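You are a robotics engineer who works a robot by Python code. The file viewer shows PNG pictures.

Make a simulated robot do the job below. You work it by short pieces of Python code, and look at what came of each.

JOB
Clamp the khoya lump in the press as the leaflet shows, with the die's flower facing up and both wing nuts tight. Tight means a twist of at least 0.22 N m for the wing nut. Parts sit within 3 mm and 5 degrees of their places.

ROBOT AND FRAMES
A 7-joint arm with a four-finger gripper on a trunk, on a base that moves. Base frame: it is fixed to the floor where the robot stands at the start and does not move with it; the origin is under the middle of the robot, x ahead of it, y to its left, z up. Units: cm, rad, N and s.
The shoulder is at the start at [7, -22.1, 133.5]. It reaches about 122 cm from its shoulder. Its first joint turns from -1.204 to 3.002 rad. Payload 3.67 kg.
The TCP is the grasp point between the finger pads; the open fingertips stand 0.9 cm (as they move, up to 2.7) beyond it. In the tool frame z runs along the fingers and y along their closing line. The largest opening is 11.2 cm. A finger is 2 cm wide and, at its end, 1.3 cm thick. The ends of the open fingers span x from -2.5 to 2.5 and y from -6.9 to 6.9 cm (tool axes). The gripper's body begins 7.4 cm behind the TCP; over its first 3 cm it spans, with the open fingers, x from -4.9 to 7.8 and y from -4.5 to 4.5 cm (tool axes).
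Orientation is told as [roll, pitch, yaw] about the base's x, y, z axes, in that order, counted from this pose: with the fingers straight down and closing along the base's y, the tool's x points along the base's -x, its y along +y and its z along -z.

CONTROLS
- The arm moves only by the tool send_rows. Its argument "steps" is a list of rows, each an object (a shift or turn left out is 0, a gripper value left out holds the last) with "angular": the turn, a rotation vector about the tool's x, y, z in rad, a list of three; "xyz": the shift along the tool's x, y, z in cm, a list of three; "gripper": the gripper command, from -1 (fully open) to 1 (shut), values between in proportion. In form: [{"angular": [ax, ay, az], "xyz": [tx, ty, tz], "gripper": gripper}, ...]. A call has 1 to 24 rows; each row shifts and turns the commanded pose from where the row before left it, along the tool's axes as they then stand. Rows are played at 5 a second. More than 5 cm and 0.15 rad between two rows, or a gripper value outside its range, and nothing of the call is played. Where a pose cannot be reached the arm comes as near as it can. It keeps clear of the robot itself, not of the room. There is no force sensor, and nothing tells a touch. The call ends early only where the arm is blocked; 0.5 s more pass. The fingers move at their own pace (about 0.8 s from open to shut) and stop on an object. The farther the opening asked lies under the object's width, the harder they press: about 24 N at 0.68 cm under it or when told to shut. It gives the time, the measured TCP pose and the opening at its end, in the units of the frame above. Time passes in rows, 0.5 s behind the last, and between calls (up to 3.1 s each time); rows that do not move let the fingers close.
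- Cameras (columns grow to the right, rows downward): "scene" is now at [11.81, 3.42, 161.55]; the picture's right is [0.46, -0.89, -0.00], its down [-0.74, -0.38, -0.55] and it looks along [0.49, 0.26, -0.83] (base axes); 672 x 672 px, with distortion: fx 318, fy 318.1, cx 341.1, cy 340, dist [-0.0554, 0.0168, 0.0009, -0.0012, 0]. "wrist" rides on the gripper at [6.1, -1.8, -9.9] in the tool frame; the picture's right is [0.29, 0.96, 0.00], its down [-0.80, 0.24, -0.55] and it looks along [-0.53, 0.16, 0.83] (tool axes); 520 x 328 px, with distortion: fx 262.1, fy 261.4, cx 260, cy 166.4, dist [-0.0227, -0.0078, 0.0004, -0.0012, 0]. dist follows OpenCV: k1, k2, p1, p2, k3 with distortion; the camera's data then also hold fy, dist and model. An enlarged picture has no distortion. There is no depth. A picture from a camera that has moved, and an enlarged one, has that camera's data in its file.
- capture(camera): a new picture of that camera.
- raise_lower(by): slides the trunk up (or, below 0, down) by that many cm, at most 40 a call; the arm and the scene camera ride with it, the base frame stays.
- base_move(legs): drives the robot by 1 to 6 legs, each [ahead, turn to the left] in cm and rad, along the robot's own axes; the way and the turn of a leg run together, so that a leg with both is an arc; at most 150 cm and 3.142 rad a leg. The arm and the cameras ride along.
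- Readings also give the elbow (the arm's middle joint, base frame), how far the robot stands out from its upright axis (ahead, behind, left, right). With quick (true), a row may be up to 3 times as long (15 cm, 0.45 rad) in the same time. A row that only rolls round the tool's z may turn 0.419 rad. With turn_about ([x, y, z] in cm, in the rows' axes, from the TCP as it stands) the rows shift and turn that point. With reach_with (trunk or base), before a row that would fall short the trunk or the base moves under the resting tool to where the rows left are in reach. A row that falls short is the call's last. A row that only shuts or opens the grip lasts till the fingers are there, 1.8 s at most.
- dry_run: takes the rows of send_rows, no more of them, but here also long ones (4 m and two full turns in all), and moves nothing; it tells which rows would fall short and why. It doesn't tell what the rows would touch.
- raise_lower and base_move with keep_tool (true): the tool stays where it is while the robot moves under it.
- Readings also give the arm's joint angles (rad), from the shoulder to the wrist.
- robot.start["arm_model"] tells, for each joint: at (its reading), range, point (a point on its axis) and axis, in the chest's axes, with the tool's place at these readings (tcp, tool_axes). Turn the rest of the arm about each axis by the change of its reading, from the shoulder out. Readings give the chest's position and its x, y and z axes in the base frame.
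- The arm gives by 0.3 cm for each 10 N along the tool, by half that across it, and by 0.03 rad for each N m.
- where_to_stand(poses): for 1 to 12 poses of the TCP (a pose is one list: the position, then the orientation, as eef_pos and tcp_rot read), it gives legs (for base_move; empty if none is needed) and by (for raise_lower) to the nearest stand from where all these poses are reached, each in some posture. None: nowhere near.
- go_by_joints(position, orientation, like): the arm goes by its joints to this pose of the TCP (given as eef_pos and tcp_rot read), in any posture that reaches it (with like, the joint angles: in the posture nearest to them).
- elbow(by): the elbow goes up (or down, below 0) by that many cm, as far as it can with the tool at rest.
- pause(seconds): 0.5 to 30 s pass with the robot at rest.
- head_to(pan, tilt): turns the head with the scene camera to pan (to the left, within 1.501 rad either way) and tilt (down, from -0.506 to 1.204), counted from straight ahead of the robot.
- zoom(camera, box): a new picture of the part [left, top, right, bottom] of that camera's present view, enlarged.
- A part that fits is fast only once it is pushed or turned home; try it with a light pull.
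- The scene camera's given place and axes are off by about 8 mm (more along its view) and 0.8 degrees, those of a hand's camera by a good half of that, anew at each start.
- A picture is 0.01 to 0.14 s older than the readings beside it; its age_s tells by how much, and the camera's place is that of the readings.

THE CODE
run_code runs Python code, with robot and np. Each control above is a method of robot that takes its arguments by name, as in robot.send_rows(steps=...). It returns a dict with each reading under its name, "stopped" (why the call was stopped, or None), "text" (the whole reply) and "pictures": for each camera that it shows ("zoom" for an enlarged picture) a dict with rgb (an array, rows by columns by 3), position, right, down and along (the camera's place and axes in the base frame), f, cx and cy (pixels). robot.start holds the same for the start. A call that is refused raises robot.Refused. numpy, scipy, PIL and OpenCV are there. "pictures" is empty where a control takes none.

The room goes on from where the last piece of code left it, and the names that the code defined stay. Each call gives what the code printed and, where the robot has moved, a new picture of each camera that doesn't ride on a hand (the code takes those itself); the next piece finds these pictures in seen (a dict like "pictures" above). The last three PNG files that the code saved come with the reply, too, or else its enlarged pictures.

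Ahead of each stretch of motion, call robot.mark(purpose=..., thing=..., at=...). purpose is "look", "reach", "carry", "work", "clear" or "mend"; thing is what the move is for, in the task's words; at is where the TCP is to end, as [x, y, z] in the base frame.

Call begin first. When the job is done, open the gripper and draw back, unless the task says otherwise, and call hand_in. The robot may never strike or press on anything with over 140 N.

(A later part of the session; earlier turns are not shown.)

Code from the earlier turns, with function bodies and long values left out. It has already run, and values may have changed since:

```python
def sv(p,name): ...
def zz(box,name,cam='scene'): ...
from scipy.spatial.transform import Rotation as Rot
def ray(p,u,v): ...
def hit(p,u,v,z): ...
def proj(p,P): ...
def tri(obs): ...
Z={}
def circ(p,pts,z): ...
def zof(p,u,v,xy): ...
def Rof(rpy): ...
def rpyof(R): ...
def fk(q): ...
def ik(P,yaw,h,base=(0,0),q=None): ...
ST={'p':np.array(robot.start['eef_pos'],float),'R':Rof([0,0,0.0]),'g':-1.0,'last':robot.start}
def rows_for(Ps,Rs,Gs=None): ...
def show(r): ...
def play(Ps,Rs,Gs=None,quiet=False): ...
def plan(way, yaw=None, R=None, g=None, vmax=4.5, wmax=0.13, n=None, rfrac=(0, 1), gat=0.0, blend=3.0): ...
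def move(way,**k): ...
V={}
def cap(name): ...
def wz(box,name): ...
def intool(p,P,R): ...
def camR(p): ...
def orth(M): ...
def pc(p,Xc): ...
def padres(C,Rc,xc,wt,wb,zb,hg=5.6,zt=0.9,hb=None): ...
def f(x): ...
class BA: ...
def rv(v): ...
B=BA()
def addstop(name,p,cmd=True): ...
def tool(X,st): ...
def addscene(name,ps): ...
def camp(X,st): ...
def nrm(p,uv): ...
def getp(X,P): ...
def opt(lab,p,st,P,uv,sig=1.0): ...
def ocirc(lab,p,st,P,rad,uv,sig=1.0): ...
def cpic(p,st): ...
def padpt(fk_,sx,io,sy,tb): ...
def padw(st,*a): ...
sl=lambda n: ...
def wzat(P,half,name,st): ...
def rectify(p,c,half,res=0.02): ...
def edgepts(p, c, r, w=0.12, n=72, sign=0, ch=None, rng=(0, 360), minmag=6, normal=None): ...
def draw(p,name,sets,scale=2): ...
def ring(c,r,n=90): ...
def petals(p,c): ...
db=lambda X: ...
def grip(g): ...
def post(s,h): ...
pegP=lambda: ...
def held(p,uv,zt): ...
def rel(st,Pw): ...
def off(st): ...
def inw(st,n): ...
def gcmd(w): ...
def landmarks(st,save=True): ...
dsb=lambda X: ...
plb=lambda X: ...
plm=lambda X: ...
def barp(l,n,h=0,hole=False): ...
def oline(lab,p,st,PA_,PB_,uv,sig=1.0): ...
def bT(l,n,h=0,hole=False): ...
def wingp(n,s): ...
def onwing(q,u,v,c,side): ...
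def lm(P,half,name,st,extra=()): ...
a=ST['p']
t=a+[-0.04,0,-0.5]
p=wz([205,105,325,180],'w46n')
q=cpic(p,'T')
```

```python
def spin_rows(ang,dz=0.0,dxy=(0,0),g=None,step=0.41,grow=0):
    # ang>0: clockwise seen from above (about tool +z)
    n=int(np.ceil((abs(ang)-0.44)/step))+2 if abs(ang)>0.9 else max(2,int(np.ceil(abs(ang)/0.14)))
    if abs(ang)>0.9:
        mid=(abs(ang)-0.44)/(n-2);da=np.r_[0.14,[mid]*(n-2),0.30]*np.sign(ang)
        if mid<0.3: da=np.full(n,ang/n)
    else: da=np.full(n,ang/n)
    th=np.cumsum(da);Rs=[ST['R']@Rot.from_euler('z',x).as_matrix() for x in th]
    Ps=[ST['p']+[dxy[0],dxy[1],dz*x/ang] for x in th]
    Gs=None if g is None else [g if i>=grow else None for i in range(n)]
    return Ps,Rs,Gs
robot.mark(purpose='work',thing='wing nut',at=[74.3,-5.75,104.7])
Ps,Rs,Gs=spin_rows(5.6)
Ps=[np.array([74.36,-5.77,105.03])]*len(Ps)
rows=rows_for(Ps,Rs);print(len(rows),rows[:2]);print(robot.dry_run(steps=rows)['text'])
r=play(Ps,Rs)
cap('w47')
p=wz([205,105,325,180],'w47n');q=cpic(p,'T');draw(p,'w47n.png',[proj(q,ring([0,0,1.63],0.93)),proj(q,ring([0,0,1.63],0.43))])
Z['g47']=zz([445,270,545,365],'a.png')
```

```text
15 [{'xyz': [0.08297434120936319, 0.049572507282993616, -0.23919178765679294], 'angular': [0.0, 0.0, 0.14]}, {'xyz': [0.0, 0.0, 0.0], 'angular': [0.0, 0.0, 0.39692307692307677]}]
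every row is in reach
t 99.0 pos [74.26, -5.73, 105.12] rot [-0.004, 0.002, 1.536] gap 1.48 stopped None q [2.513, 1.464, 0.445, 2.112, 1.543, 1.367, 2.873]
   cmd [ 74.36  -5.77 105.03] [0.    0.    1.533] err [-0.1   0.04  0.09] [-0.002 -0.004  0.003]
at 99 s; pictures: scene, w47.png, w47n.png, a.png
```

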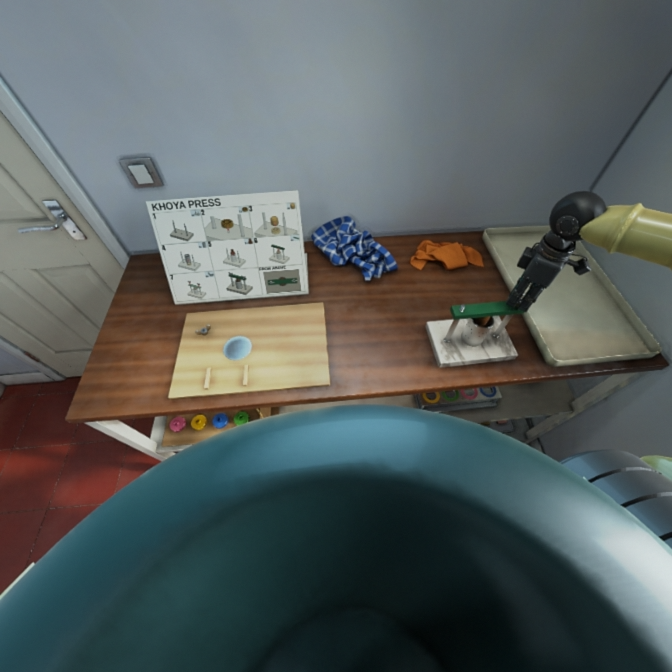

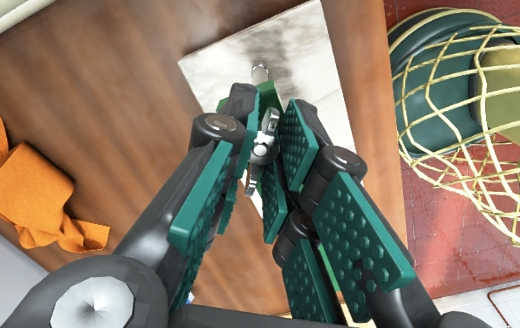

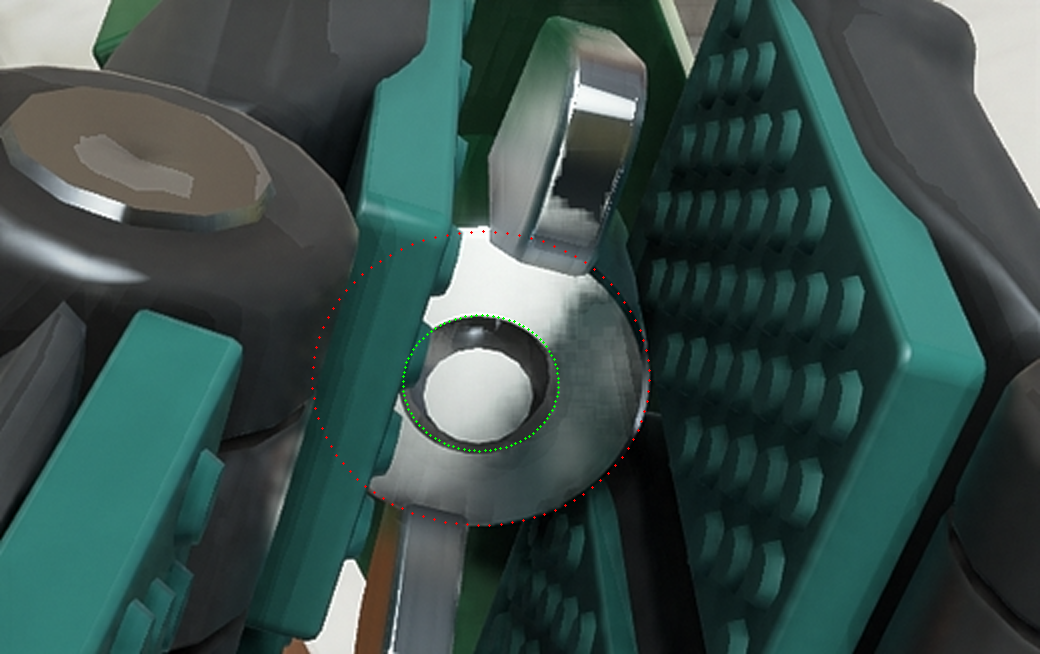

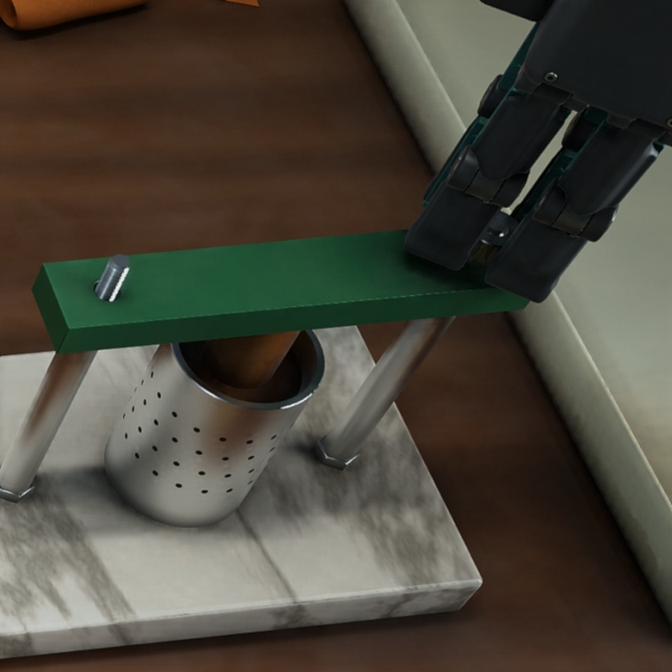

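```python
def rewind(ang,z,close=0.7,xy=None):
    Ps,Rs,_=spin_rows(-ang)
    P=np.r_[ST['p'][:2] if xy is None else xy,z]
    Ps=[ST['p']]+[P]*len(Rs)+[P];Rs=[ST['R']]+Rs+[Rs[-1]];Gs=[gcmd(5.5)]+[None]*(len(Rs)-2)+[gcmd(close)]
    return Ps,Rs,Gs
pl=rewind(5.8,105.12)
print(len(pl[0]),robot.dry_run(steps=rows_for(*pl))['text'])
r=play(*pl)
cap('w48')
def nutpic(name):
    p=wz([205,95,335,205],name);q=cpic(p,'T');draw(p,name+'.png',[proj(q,ring([0,0,1.63],0.93)),proj(q,ring([0,0,1.63],0.43))],1.5);return p
nutpic('w48n');
```

```text
18 every row is in reach
t 103.5 pos [74.21, -5.78, 105.11] rot [-0.004, 0.001, 1.049] gap 1.57 stopped None q [2.55, 1.452, 0.401, 2.114, 1.55, 1.356, -2.923]
   cmd [ 74.36  -5.77 105.12] [0.   0.   1.05] err [-0.15 -0.01 -0.01] [-0.003 -0.003 -0.001]
at 104 s; pictures: scene, w48.png, w48n.png
```

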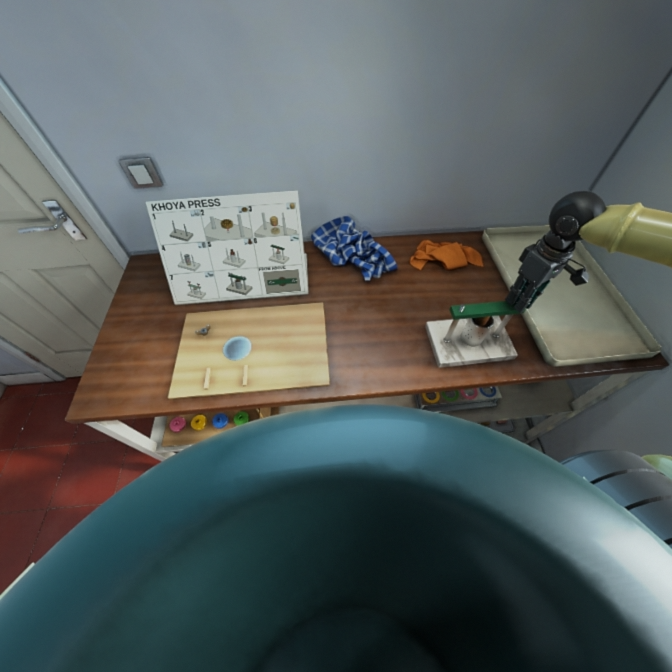

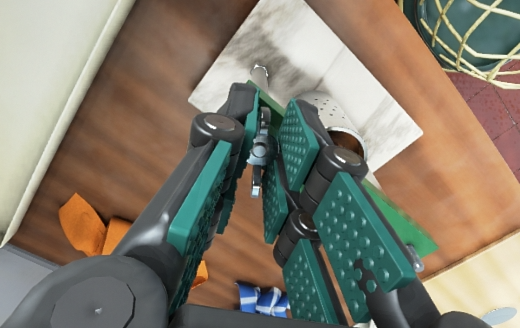

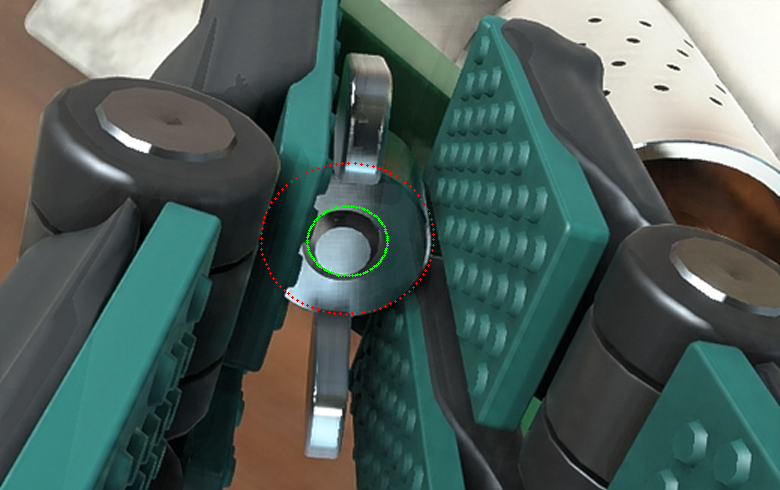

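```python
def stroke(ang,z,pre=None):
    Ps,Rs,_=spin_rows(ang)
    P=np.r_[ST['p'][:2],z];Ps=[P]*len(Rs);Gs=None
    if pre is not None: Ps=[ST['p']]+Ps;Rs=[ST['R']]+Rs;Gs=[gcmd(pre)]+[None]*(len(Rs)-1)
    return Ps,Rs,Gs
r=play(*stroke(5.85,105.05))
nutpic('w49n')
pl=rewind(5.85,105.0);r=play(pl[0][:-1],pl[1][:-1],pl[2][:-1])
cap('w50');addstop('w50',V['w50']);p=nutpic('w50n')
Z['g50']=zz([495,280,545,330],'a.png')
```

```text
t 107.1 pos [74.19, -5.79, 105.08] rot [-0.003, 0.005, 1.486] gap 1.53 stopped None q [2.505, 1.452, 0.44, 2.11, 1.545, 1.354, 2.925]
   cmd [ 74.36  -5.77 105.05] [0.    0.    1.483] err [-0.17 -0.02  0.03] [-0.005 -0.003  0.003]
t 111.4 pos [74.21, -5.86, 104.87] rot [0.002, -0.001, 1.051] gap 5.44 stopped None q [2.532, 1.457, 0.414, 2.11, 1.55, 1.353, -2.929]
   cmd [ 74.36  -5.77 105.  ] [0.   0.   1.05] err [-0.15 -0.09 -0.13] [0.002 0.001 0.001]
at 111 s; pictures: scene, w50.png, w50n.png, a.png
```

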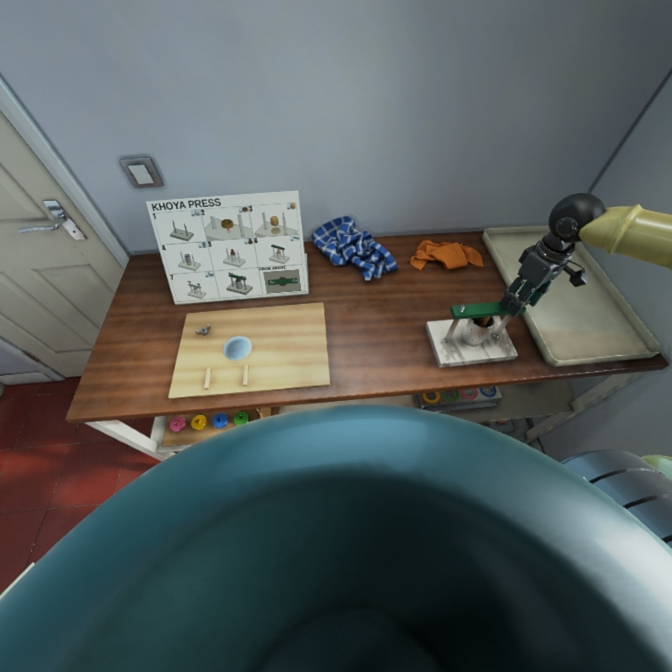

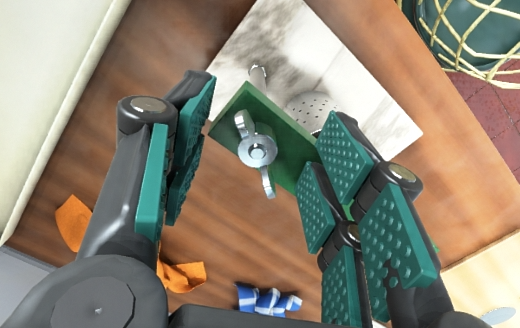

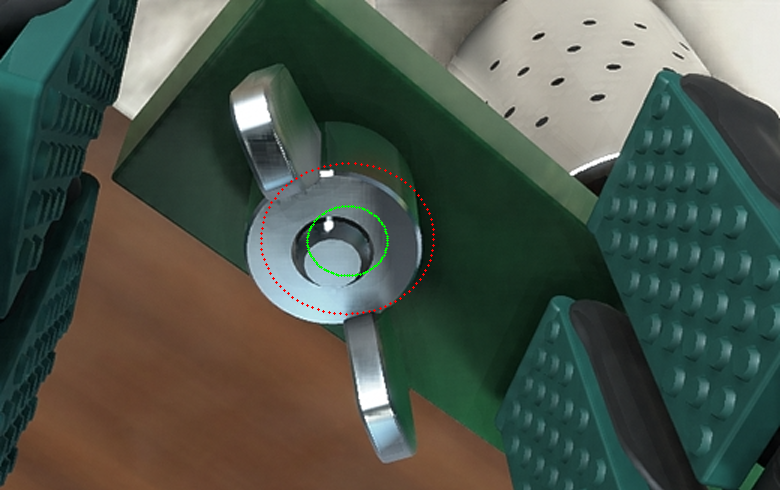

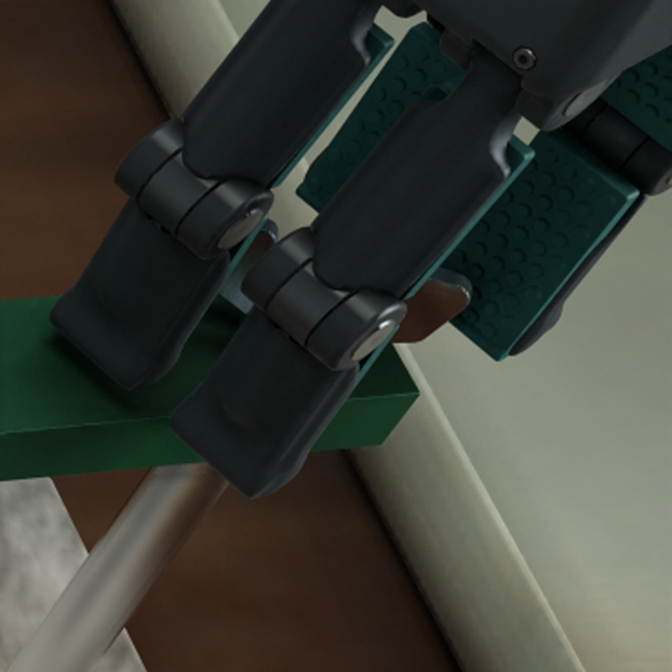

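```python
ST_p=ST['p'].copy()
P=np.array([74.42,-5.81,105.02])
r=play([P,P],[ST['R']]*2,[None,gcmd(0.7)])
nutpic('w51n')
def tipmeas(name):
    p=wz([225,122,295,180],name);return p
print(r['finger_gap'])
if r['finger_gap']<1.9:
    r=play(*stroke(5.85,104.92))
    p=nutpic('w52n');cap('w52')
```

```text
t 112.4 pos [74.22, -5.77, 104.9] rot [0.002, -0.002, 1.047] gap 1.54 stopped None q [2.534, 1.457, 0.415, 2.11, 1.552, 1.354, -2.927]
   cmd [ 74.42  -5.81 105.02] [0.   0.   1.05] err [-0.2   0.04 -0.12] [ 0.003  0.001 -0.003]
1.54
t 116.1 pos [74.25, -5.85, 104.86] rot [-0.001, -0.001, 1.48] gap 1.51 stopped None q [2.51, 1.463, 0.443, 2.11, 1.545, 1.36, 2.927]
   cmd [ 74.42  -5.81 104.92] [0.    0.    1.483] err [-0.17 -0.04 -0.06] [ 0.001 -0.001 -0.003]
at 116 s; pictures: scene, w51n.png, w52n.png, w52.png
```

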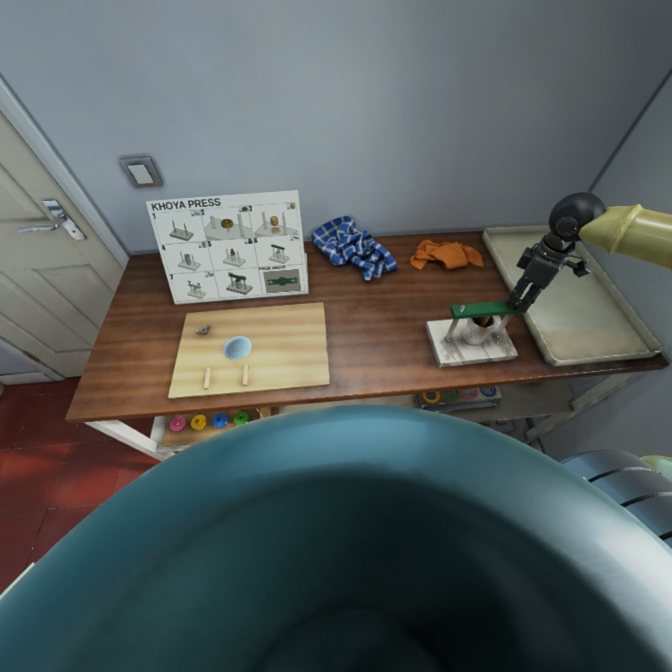

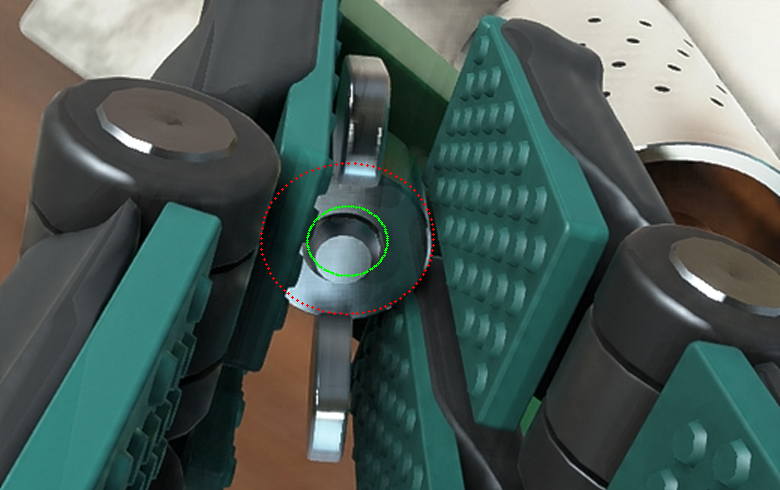

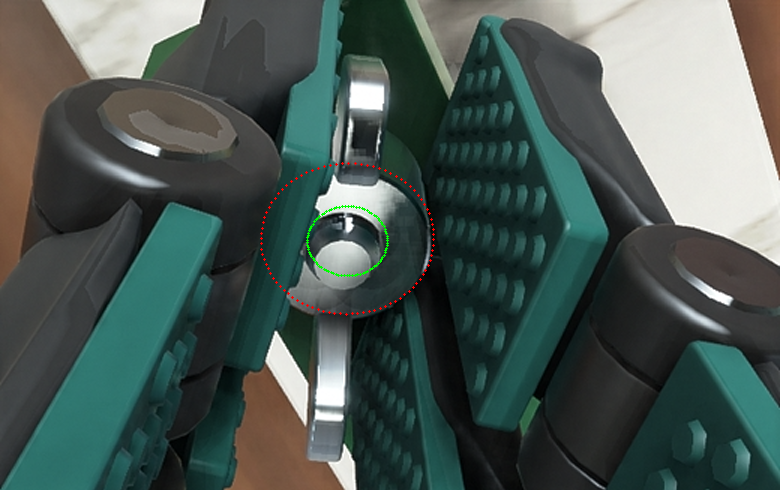

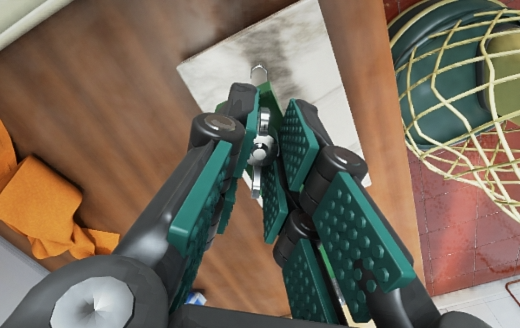

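```python
B.add('cL1',[63,7,101.9]);B.add('cL2',[66,9,101.9])
opt('bs',V['w41T'],'w41','cL1',(362,37),2);opt('bs',Z['barset'],'s1','cL1',(105,260),1.2)
opt('bs',V['w41T'],'w41','cL2',(178,182),2);opt('bs',Z['barset'],'s1','cL2',(80,192),1.2)
opt('tipL',Z['barset'],'s1',post(1,'ht'),(160,189),1.2)
B.add('nh',[1.25])
for p,st,n,uv in[(V['w24nB'],'w24','B',[(222,90),(272,69),(322,95)]),(V['w12nA'],'w12','A',[(70,118),(110,90),(160,80),(195,92)]),(V['w17nA'],'w17','A',[(85,125),(125,85),(170,73),(210,85)]),(V['w39n'],'w39','B',[(215,118),(235,97),(255,91)]),(Z['nA'],'s1','A',[(325,398),(352,405),(385,393),(406,365)]),(Z['nB'],'s1','B',[(312,390),(345,401),(378,391)])]:
    ocirc('nh',p,st,(lambda n:lambda X:X['n'+n]-[0,0,X['nh'][0]])(n),'hubr',uv,2.5)
B.solve();B.p('cL1','cL2','nh','hubr','nA','nB','zb');print(post(1,'ht')(B.x),post(1,'hs')(B.x))
print(ST['last']['robot x, y, heading'],ST['last']['chest position'],ST['last']['chest axes'])
```

```text
cost 192.8 it 5
  big pad1 [-0.3 -2.9]
  big cylo [ 0.2  0.2 -0.  -0.4 -3.9]
cL1 [ 63.372   6.453 101.892] +- [0.035 0.041 0.068]
cL2 [ 65.913   8.265 101.91 ] +- [0.035 0.043 0.068]
nh [1.265] +- [0.022]
hubr [0.927] +- [0.009]
nA [34.699 67.408 88.307] +- [0.037 0.072 0.097]
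nB [50.321 54.192 88.274] +- [0.037 0.035 0.075]
zb [87.022] +- [0.079]
[ 65.73850787   5.820246   103.69978333] [ 65.73850787   5.820246   100.31192394]
[-0.13, -0.08, 0.66] [0.02, -0.05, 133.28] [[0.7866, 0.6175, 0.0001], [-0.6175, 0.7866, 0.0007], [0.0004, -0.0006, 1.0]]
at 116 s; pictures: none, as the robot has not moved
```

```python
r=play(*rewind(5.85,104.92))
if r['finger_gap']<1.9:
    r=play(*stroke(4.4,104.84))
p=nutpic('w53n');cap('w53');
```

```text
t 120.6 pos [74.3, -5.81, 104.82] rot [0.002, 0.0, 1.049] gap 1.49 stopped None q [2.543, 1.449, 0.4, 2.107, 1.555, 1.346, -2.929]
   cmd [ 74.42  -5.81 104.92] [0.   0.   1.05] err [-0.12  0.   -0.1 ] [ 0.001  0.002 -0.001]
t 123.6 pos [74.21, -5.78, 104.67] rot [0.001, 0.001, 2.928] gap 1.49 stopped None q [2.506, 1.459, 0.438, 2.108, 1.546, 1.353, 1.477]
   cmd [ 74.42  -5.81 104.84] [0.    0.    2.933] err [-0.21  0.03 -0.17] [-0.001 -0.001 -0.005]
at 124 s; pictures: scene, w53n.png, w53.png
```

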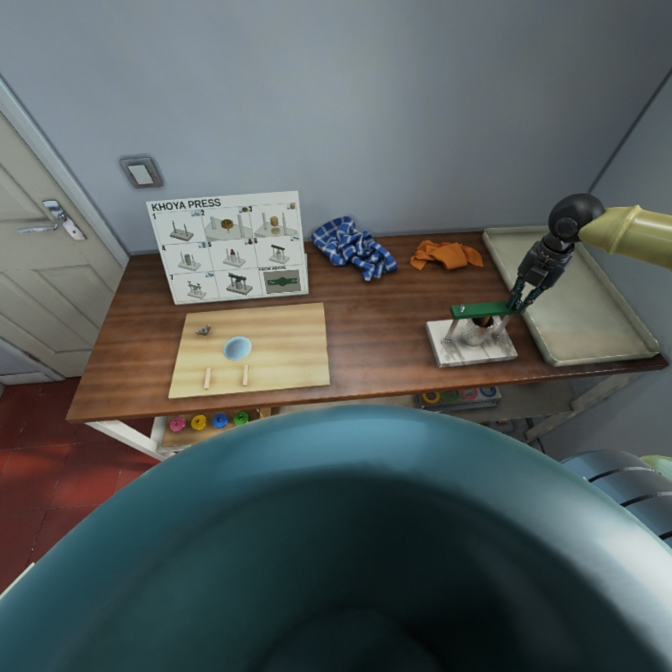

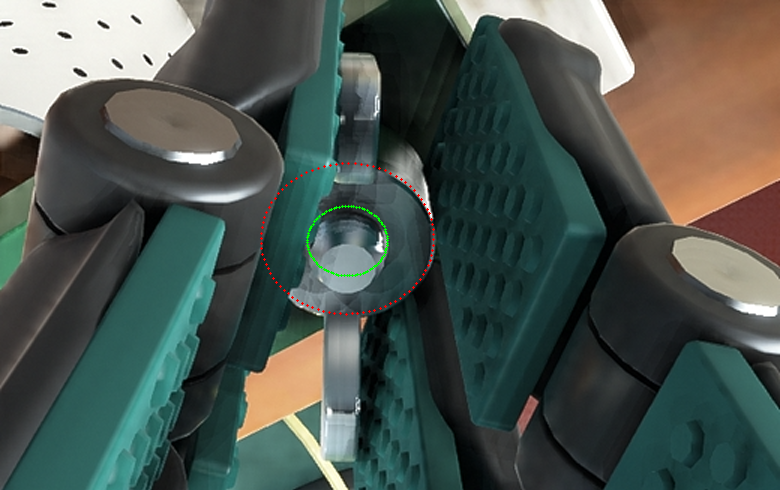

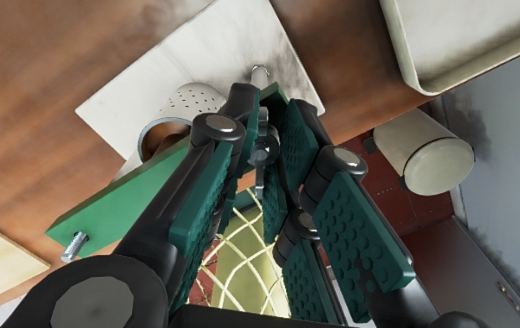

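```python
p=zz([503,292,533,322],'a.png');q=cpic(p,'s1');tR=post(-1,'ht')(B.x)
draw(p,'b.png',[proj(q,ring([tR[0],tR[1],101.9],0.927)),proj(q,ring(tR,0.29))],1)
Z['g53']=p
```

```text
at 124 s; pictures: a.png, b.png
```

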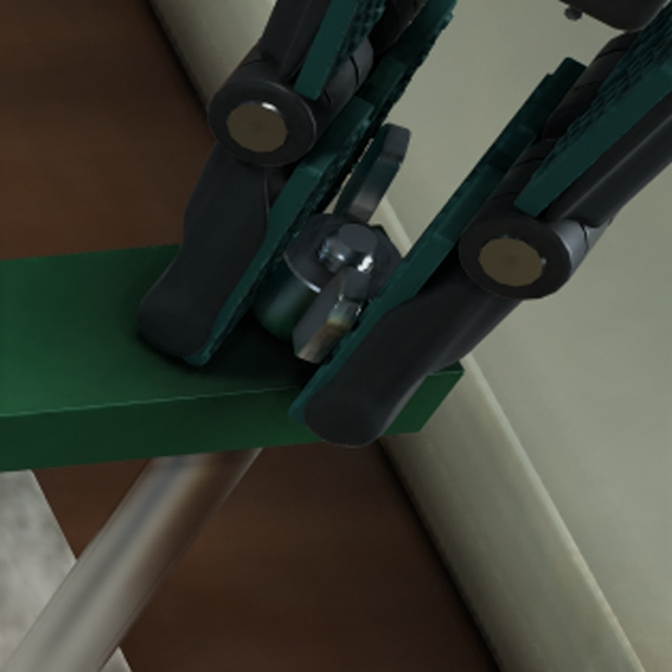

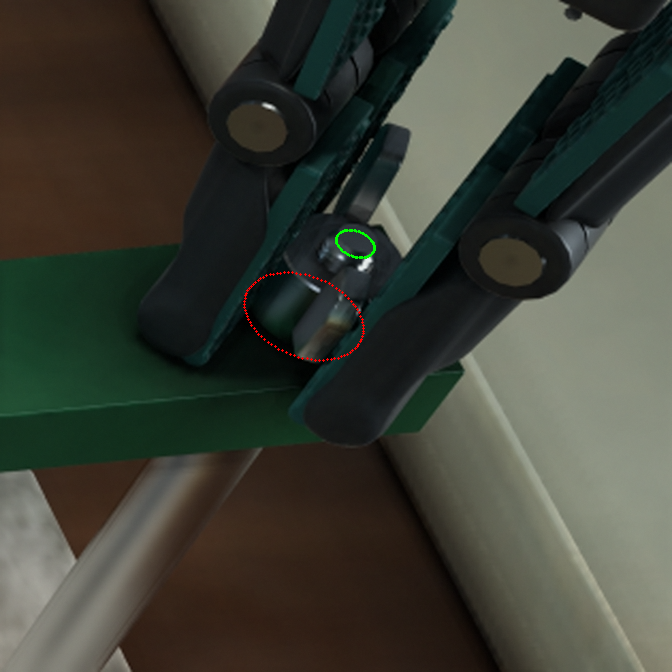

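```python
def step(ang,dz=0.0,rate=0.14):
    n=max(1,int(np.ceil(abs(ang)/rate)));Rs=[ST['R']@Rot.from_euler('z',ang*(i+1)/n).as_matrix() for i in range(n)]
    Ps=[ST['p']+[0,0,dz*(i+1)/n] for i in range(n)]
    r=play(Ps,Rs,quiet=True);lag=Rot.from_matrix(Rof(r['tcp_rot'])@ST['R'].T).as_rotvec()[2]
    print('t',r['clock'],'j7',r['joint angles'][6],'lag',round(lag,4),'gap',r['finger_gap'],'pos',r['eef_pos'],r['stopped']);return r,lag
for i in range(2):
    r,lag=step(0.72,-0.005,0.24 if False else 0.145)
    if lag>0.006 or r['finger_gap']>1.62: break
p=nutpic('w54n');cap('w54');
```

```text
t 124.9 j7 2.197 lag -0.0042 gap 1.49 pos [74.21, -5.78, 104.65] None
t 126.2 j7 2.915 lag -0.0032 gap 1.49 pos [74.21, -5.78, 104.64] None
at 126 s; pictures: scene, w54n.png, w54.png
```

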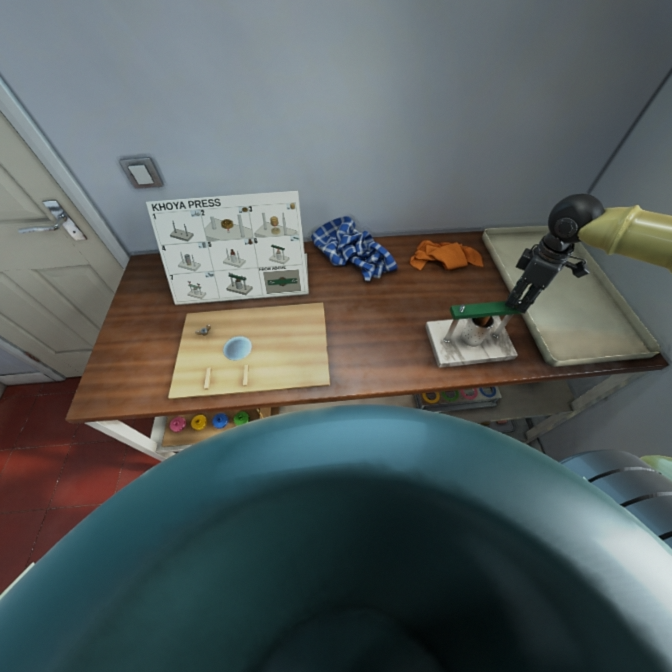

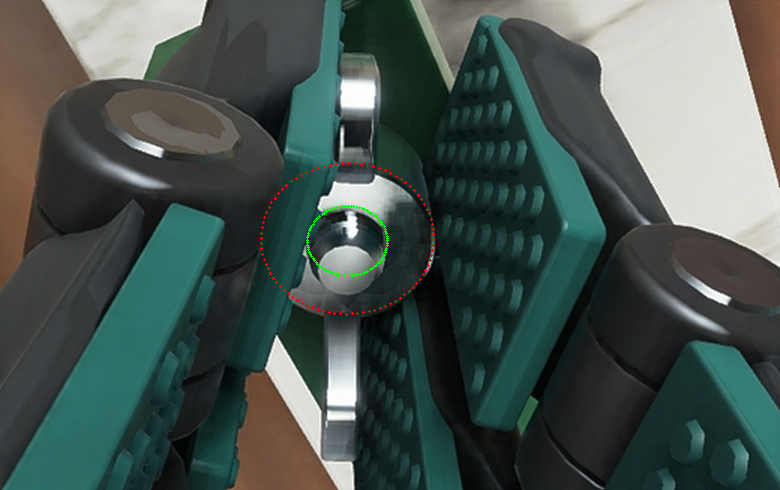

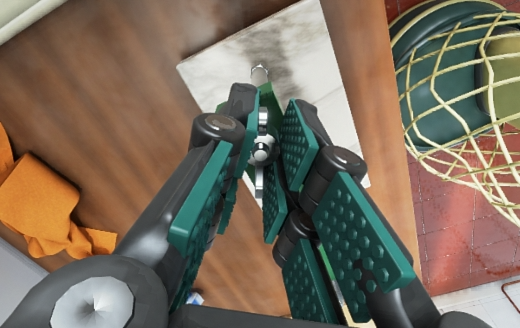

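```python
r=play(*rewind(np.pi+0.08,104.9))
g0=r['finger_gap'];tot=0
while tot<2.9:
    r,lag=step(0.435,-0.008,0.146);tot+=0.435
    if lag>0.003 or r['finger_gap']>g0+0.08: break
print(tot)
p=nutpic('w55n');cap('w55');
```

```text
t 129.6 pos [74.51, -5.88, 104.81] rot [-0.005, 0.002, -1.565] gap 1.53 stopped None q [2.529, 1.45, 0.412, 2.105, 1.555, 1.346, -0.316]
   cmd [ 74.42  -5.81 104.9 ] [ 0.     0.    -1.568] err [ 0.09 -0.07 -0.09] [0.002 0.005 0.003]
t 130.6 j7 0.12 lag 0.0024 gap 1.53 pos [74.51, -5.89, 104.8] None
t 131.5 j7 0.562 lag -0.0046 gap 1.53 pos [74.5, -5.89, 104.79] None
t 132.4 j7 0.986 lag 0.0084 gap 1.53 pos [74.47, -5.89, 104.8] None
1.305
at 132 s; pictures: scene, w55n.png, w55.png
```

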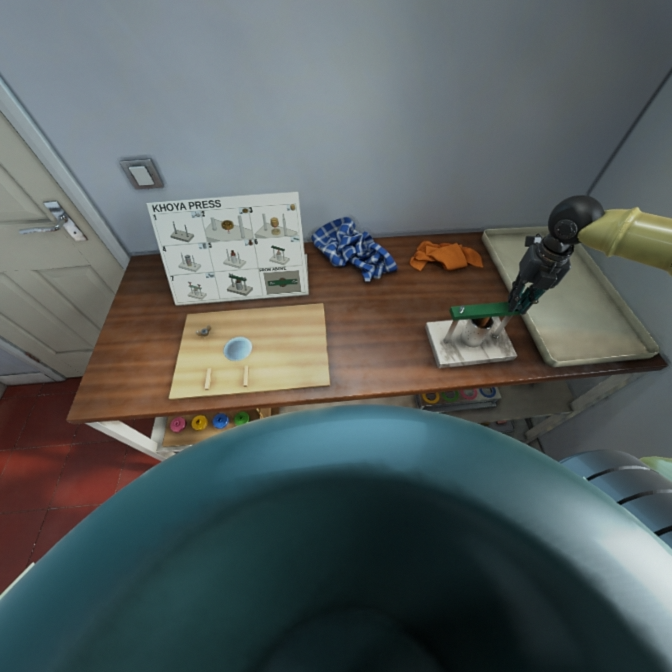

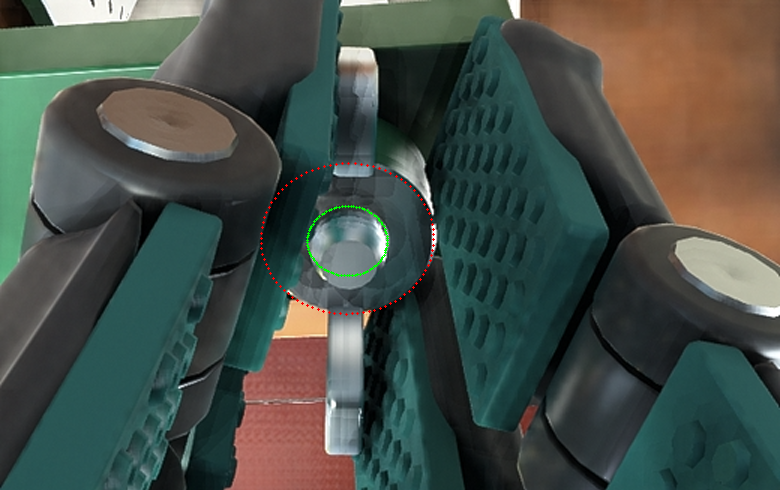

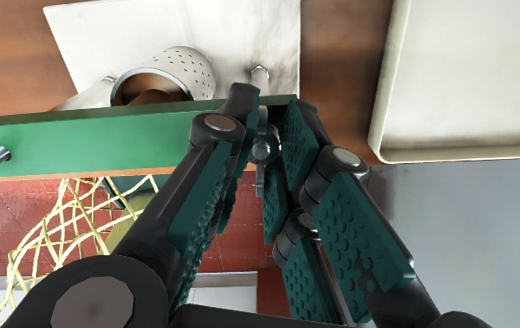

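```python
for i in range(3):
    r,lag=step(0.145,0,0.146)
    if lag>0.017 or r['finger_gap']>g0+0.1: break
p=nutpic('w56n');cap('w56');
```

```text
t 132.9 j7 1.126 lag 0.0164 gap 1.53 pos [74.49, -5.89, 104.8] None
t 133.4 j7 1.271 lag 0.0152 gap 1.55 pos [74.49, -5.88, 104.8] None
t 133.9 j7 1.403 lag 0.0282 gap 1.63 pos [74.49, -5.88, 104.8] None
at 134 s; pictures: scene, w56n.png, w56.png
```

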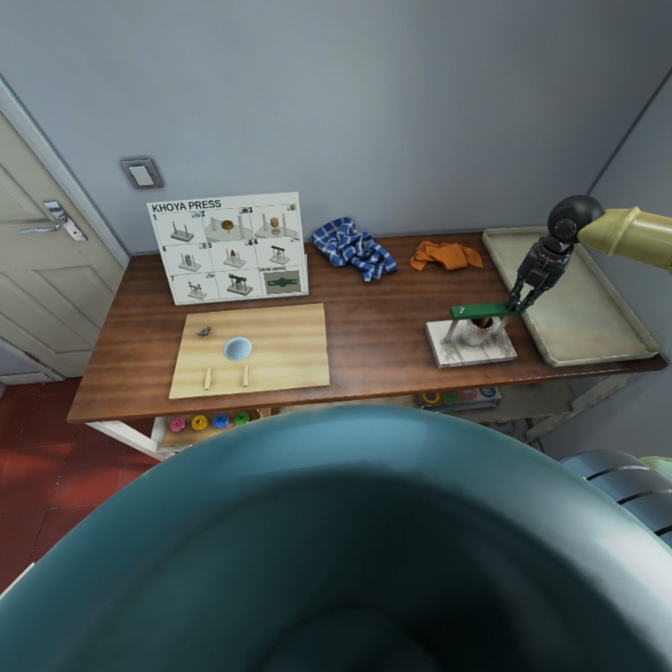

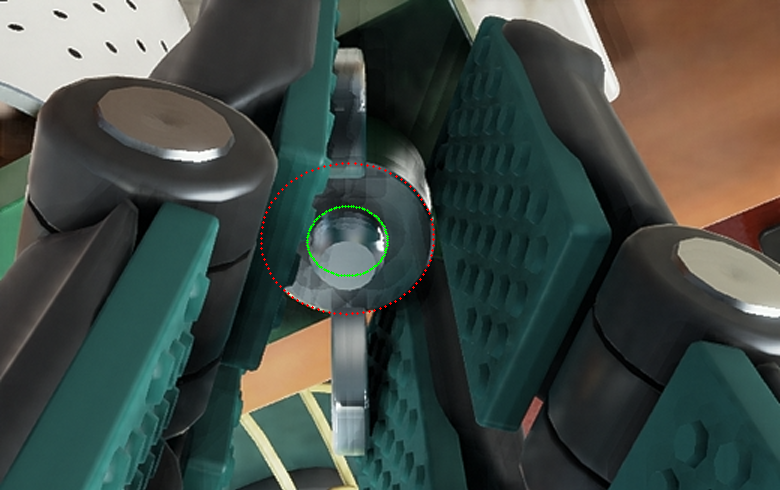

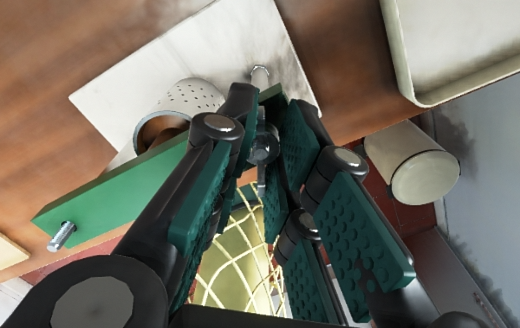

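```python
robot.mark(purpose='clear',thing='wing nut',at=[74.3,-5.8,110])
r=grip(gcmd(5.5))
p=nutpic('w57n')
na=B.x['nA'];a=ST['p'];print(na,B.x['aA'])
robot.mark(purpose='reach',thing='wing nut',at=[na[0],na[1],89.95])
pl=plan([[a[0],a[1],110.5],[na[0]+3,na[1]-8,103],[na[0],na[1],95]],yaw=B.x['aA'][0],rfrac=(0.0,1.0),blend=3,vmax=4.9,wmax=0.148,g=gcmd(4.4),gat=0.5)
print(len(pl[0]));print(np.array(pl[0]).round(1)[:8]);print(Rot.from_matrix(pl[1][0]@ST['R'].T).as_rotvec());print(robot.dry_run(steps=rows_for(*pl))['text'])
```

```text
t 134.6 pos [74.35, -5.79, 105.03] rot [-0.004, -0.001, 2.978] gap 5.52 stopped None q [2.473, 1.464, 0.473, 2.107, 1.541, 1.356, 1.428]
   cmd [ 74.42  -5.81 104.88] [0.    0.    2.975] err [-0.07  0.02  0.15] [0.004 0.    0.003]
[34.69853876 67.40754118 88.3071028 ] [-0.44846145]
22
[[ 74.4  -5.8 106.7]
 [ 73.9  -4.9 110. ]
 [ 71.7  -1.  109.9]
 [ 69.5   3.  109.5]
 [ 67.2   6.9 109. ]
 [ 65.   10.9 108.6]
 [ 62.8  14.8 108.1]
 [ 60.6  18.8 107.7]]
[0.         0.         0.05719892]
every row is in reach
at 135 s; pictures: scene, w57n.png
```

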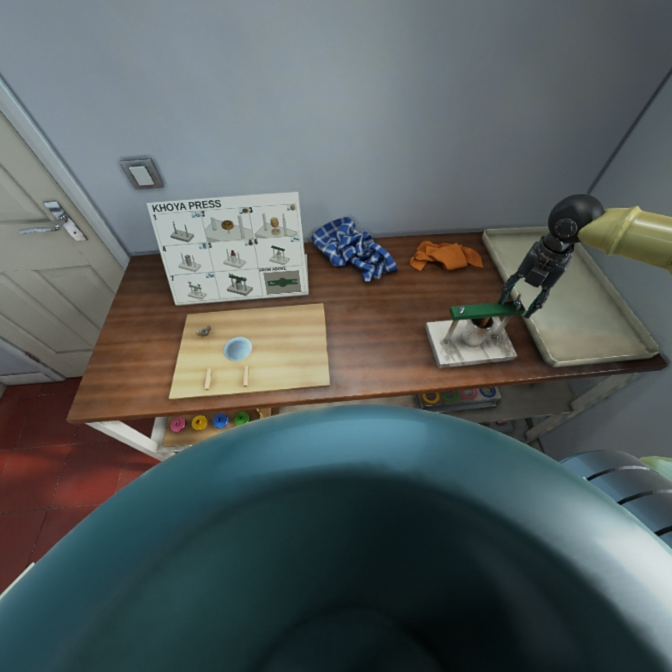

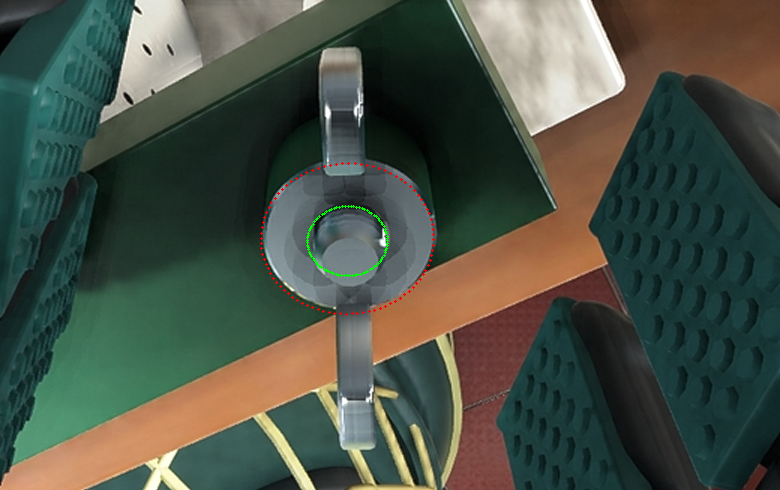

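```python
Z['n1set']=zz([440,280,545,370],'b.png')
r=play(*pl)
cap('w58');addstop('w58',V['w58']);p=wzat(na,45,'w58n','w58');print(proj(cpic(p,'w58'),[na,wingp('A',1)(B.x),wingp('A',-1)(B.x)]))
```

```text
t 139.9 pos [34.61, 67.7, 94.97] rot [0.005, -0.001, -0.453] gap 4.42 stopped None q [1.656, -0.154, 1.115, 1.311, 1.787, 1.143, -0.627]
   cmd [34.7  67.41 95.  ] [ 0.     0.    -0.448] err [-0.09  0.29 -0.03] [ 0.004 -0.003 -0.005]
[[259.6751172  164.47265635]
 [232.24367691 275.44822356]
 [290.38553939  88.54345319]]
at 140 s; pictures: scene, b.png, w58.png, w58n.png
```

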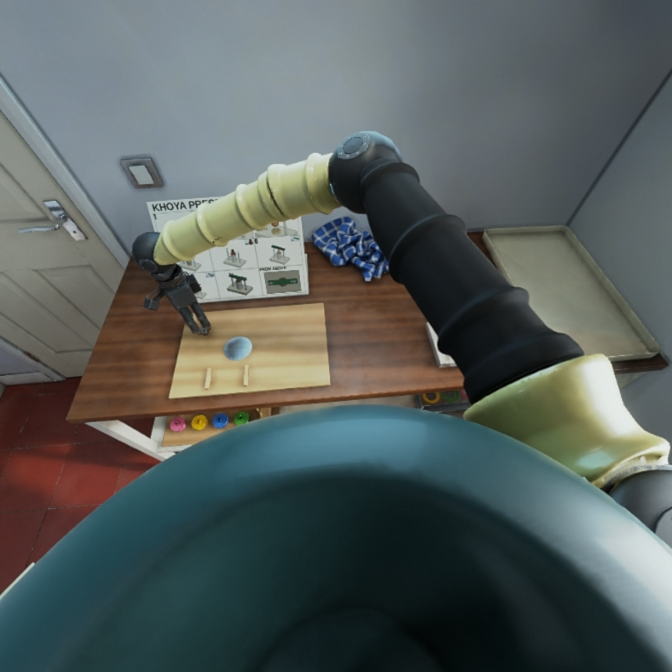

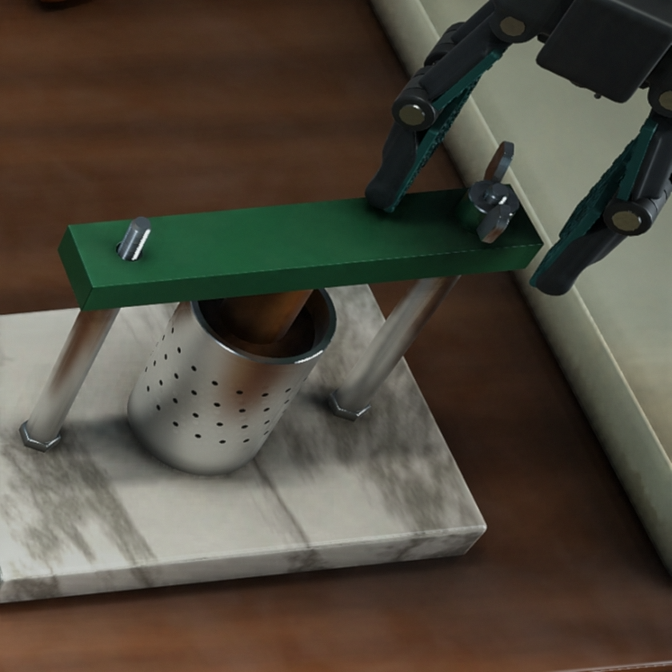

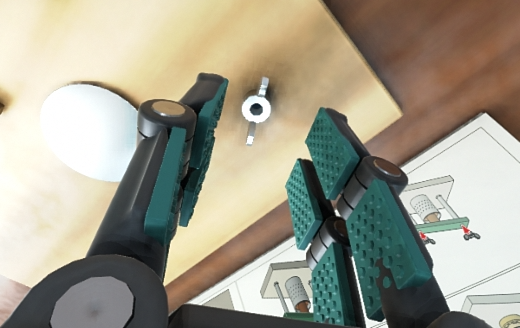

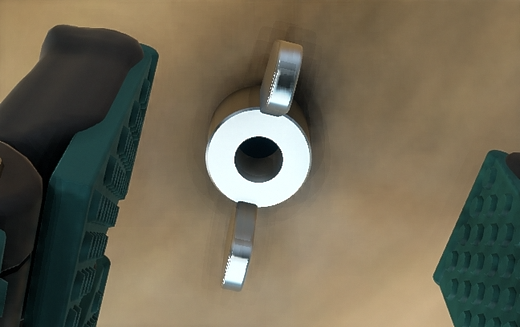

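```python
opt('nutA',V['w58n'],'w58','nA',(259,159),1);opt('wingA',V['w58n'],'w58',wingp('A',1),(235,271),3);opt('wingA',V['w58n'],'w58',wingp('A',-1),(287,82),3)
ocirc('hub',V['w58n'],'w58','nA','hubr',[(206,157),(311,157),(230,114),(285,201)],2)
B.solve();B.p('nA','aA','dw58');print(off('w58'),rel('w58',B.x['nA']))
na=B.x['nA'];t=np.r_[na[:2]-off('w58')[:2]*0.8,B.x['zb'][0]+3.0]
r=move([t],yaw=B.x['aA'][0],vmax=1.8)
cap('w59');addstop('w59',V['w59']);nutpic('w59n');print(rel('w59',na))
```

```text
cost 196.0 it 5
  big pad1 [-0.3 -2.8]
  big cylo [ 0.3  0.2 -0.  -0.4 -3.9]
nA [34.686 67.412 88.298] +- [0.034 0.049 0.082]
aA [-0.429] +- [0.016]
dw58 [ 0.078  0.004  0.022  0.    -0.    -0.   ] +- [0.038 0.051 0.065 0.001 0.001 0.001]
[0.0196319  0.19702927 0.04008637] [-0.0526111  -0.20633149  6.74109698]
t 141.3 pos [34.7, 67.34, 90.05] rot [0.001, 0.0, -0.435] gap 4.42 stopped None q [1.595, -0.168, 1.079, 1.276, 1.752, 1.105, -0.648]
   cmd [34.67 67.25 90.02] [ 0.     0.    -0.429] err [0.03 0.09 0.03] [ 0.001 -0.    -0.006]
[0.06444284 0.03481331 1.78458994]
at 141 s; pictures: scene, w59.png, w59n.png
```

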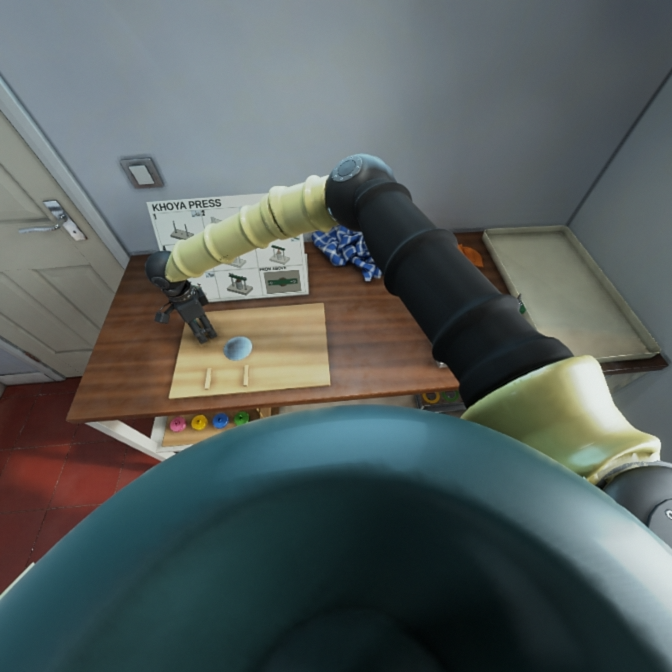

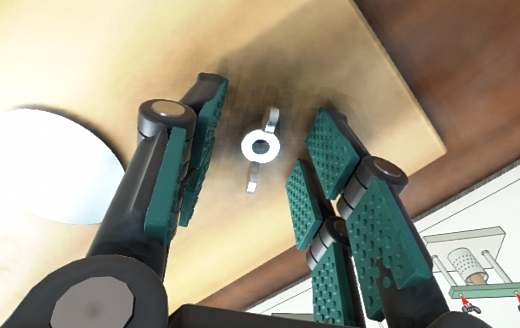

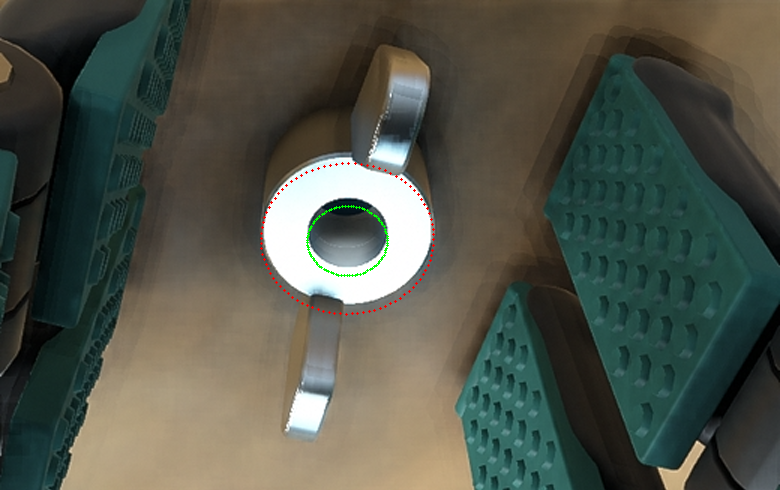

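```python
r=grip(gcmd(0.7))
p=wz([205,95,335,205],'w60n');q=cpic(p,'T');draw(p,'w60n.png',[proj(q,ring([0,0,1.77],0.93)),proj(q,ring([0,0,1.77],0.43))],1.5)
print(proj(cpic(Z['n1set'],'s1'),[post(1,'ht')(B.x),post(-1,'ht')(B.x),sl('NR')(B.x),post(1,'hn')(B.x),post(-1,'hn')(B.x)]))
tL=post(1,'ht')(B.x)
robot.mark(purpose='carry',thing='wing nut',at=[tL[0],tL[1],105.4])
a=ST['p']
pl=plan([[a[0],a[1],99],[57,25,109.5],[tL[0],tL[1],109.5],[tL[0],tL[1],107.3]],yaw=1.1,rfrac=(0.08,0.97),blend=3,vmax=4.6,wmax=0.14)
Ps,Rs,_=pl;Ps=Ps+[Ps[-1]];Rs=Rs+[Rs[-1]]
print(len(Ps));print(np.array(Ps[-6:]).round(1));d=robot.dry_run(steps=rows_for(Ps,Rs));print(d['text'])
if r['finger_gap']>1.3 and r['finger_gap']<1.7 and 'every row' in d['text']:
    r=play(Ps,Rs)
    cap('w61');addstop('w61',V['w61'])
    Z['g61']=zz([440,275,500,335],'a.png')
```

```text
t 142.1 pos [34.89, 67.39, 89.98] rot [0.001, 0.0, -0.435] gap 1.48 stopped None q [1.597, -0.166, 1.079, 1.278, 1.752, 1.107, -0.648]
   cmd [34.67 67.25 90.02] [ 0.     0.    -0.429] err [ 0.22  0.14 -0.04] [ 0.001 -0.    -0.006]
[[144.65915211 219.48861302]
 [503.21468509 185.92445517]
 [489.54025564 524.53175438]
 [ 42.53567736 428.57380233]
 [352.60281781 397.79367068]]
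21
[[ 61.3  15.5 109.5]
 [ 63.2  11.5 109.5]
 [ 64.9   7.7 109.5]
 [ 65.7   5.8 108.5]
 [ 65.7   5.8 107.3]
 [ 65.7   5.8 107.3]]
every row is in reach
t 147.2 pos [65.46, 5.77, 107.42] rot [-0.001, -0.004, 1.1] gap 1.48 stopped None q [2.07, 1.271, 0.916, 2.244, 1.573, 1.346, -2.649]
   cmd [ 65.74   5.82 107.3 ] [0.  0.  1.1] err [-0.28 -0.05  0.12] [ 0.003 -0.003 -0.   ]
at 147 s; pictures: scene, w60n.png, w61.png, a.png
```

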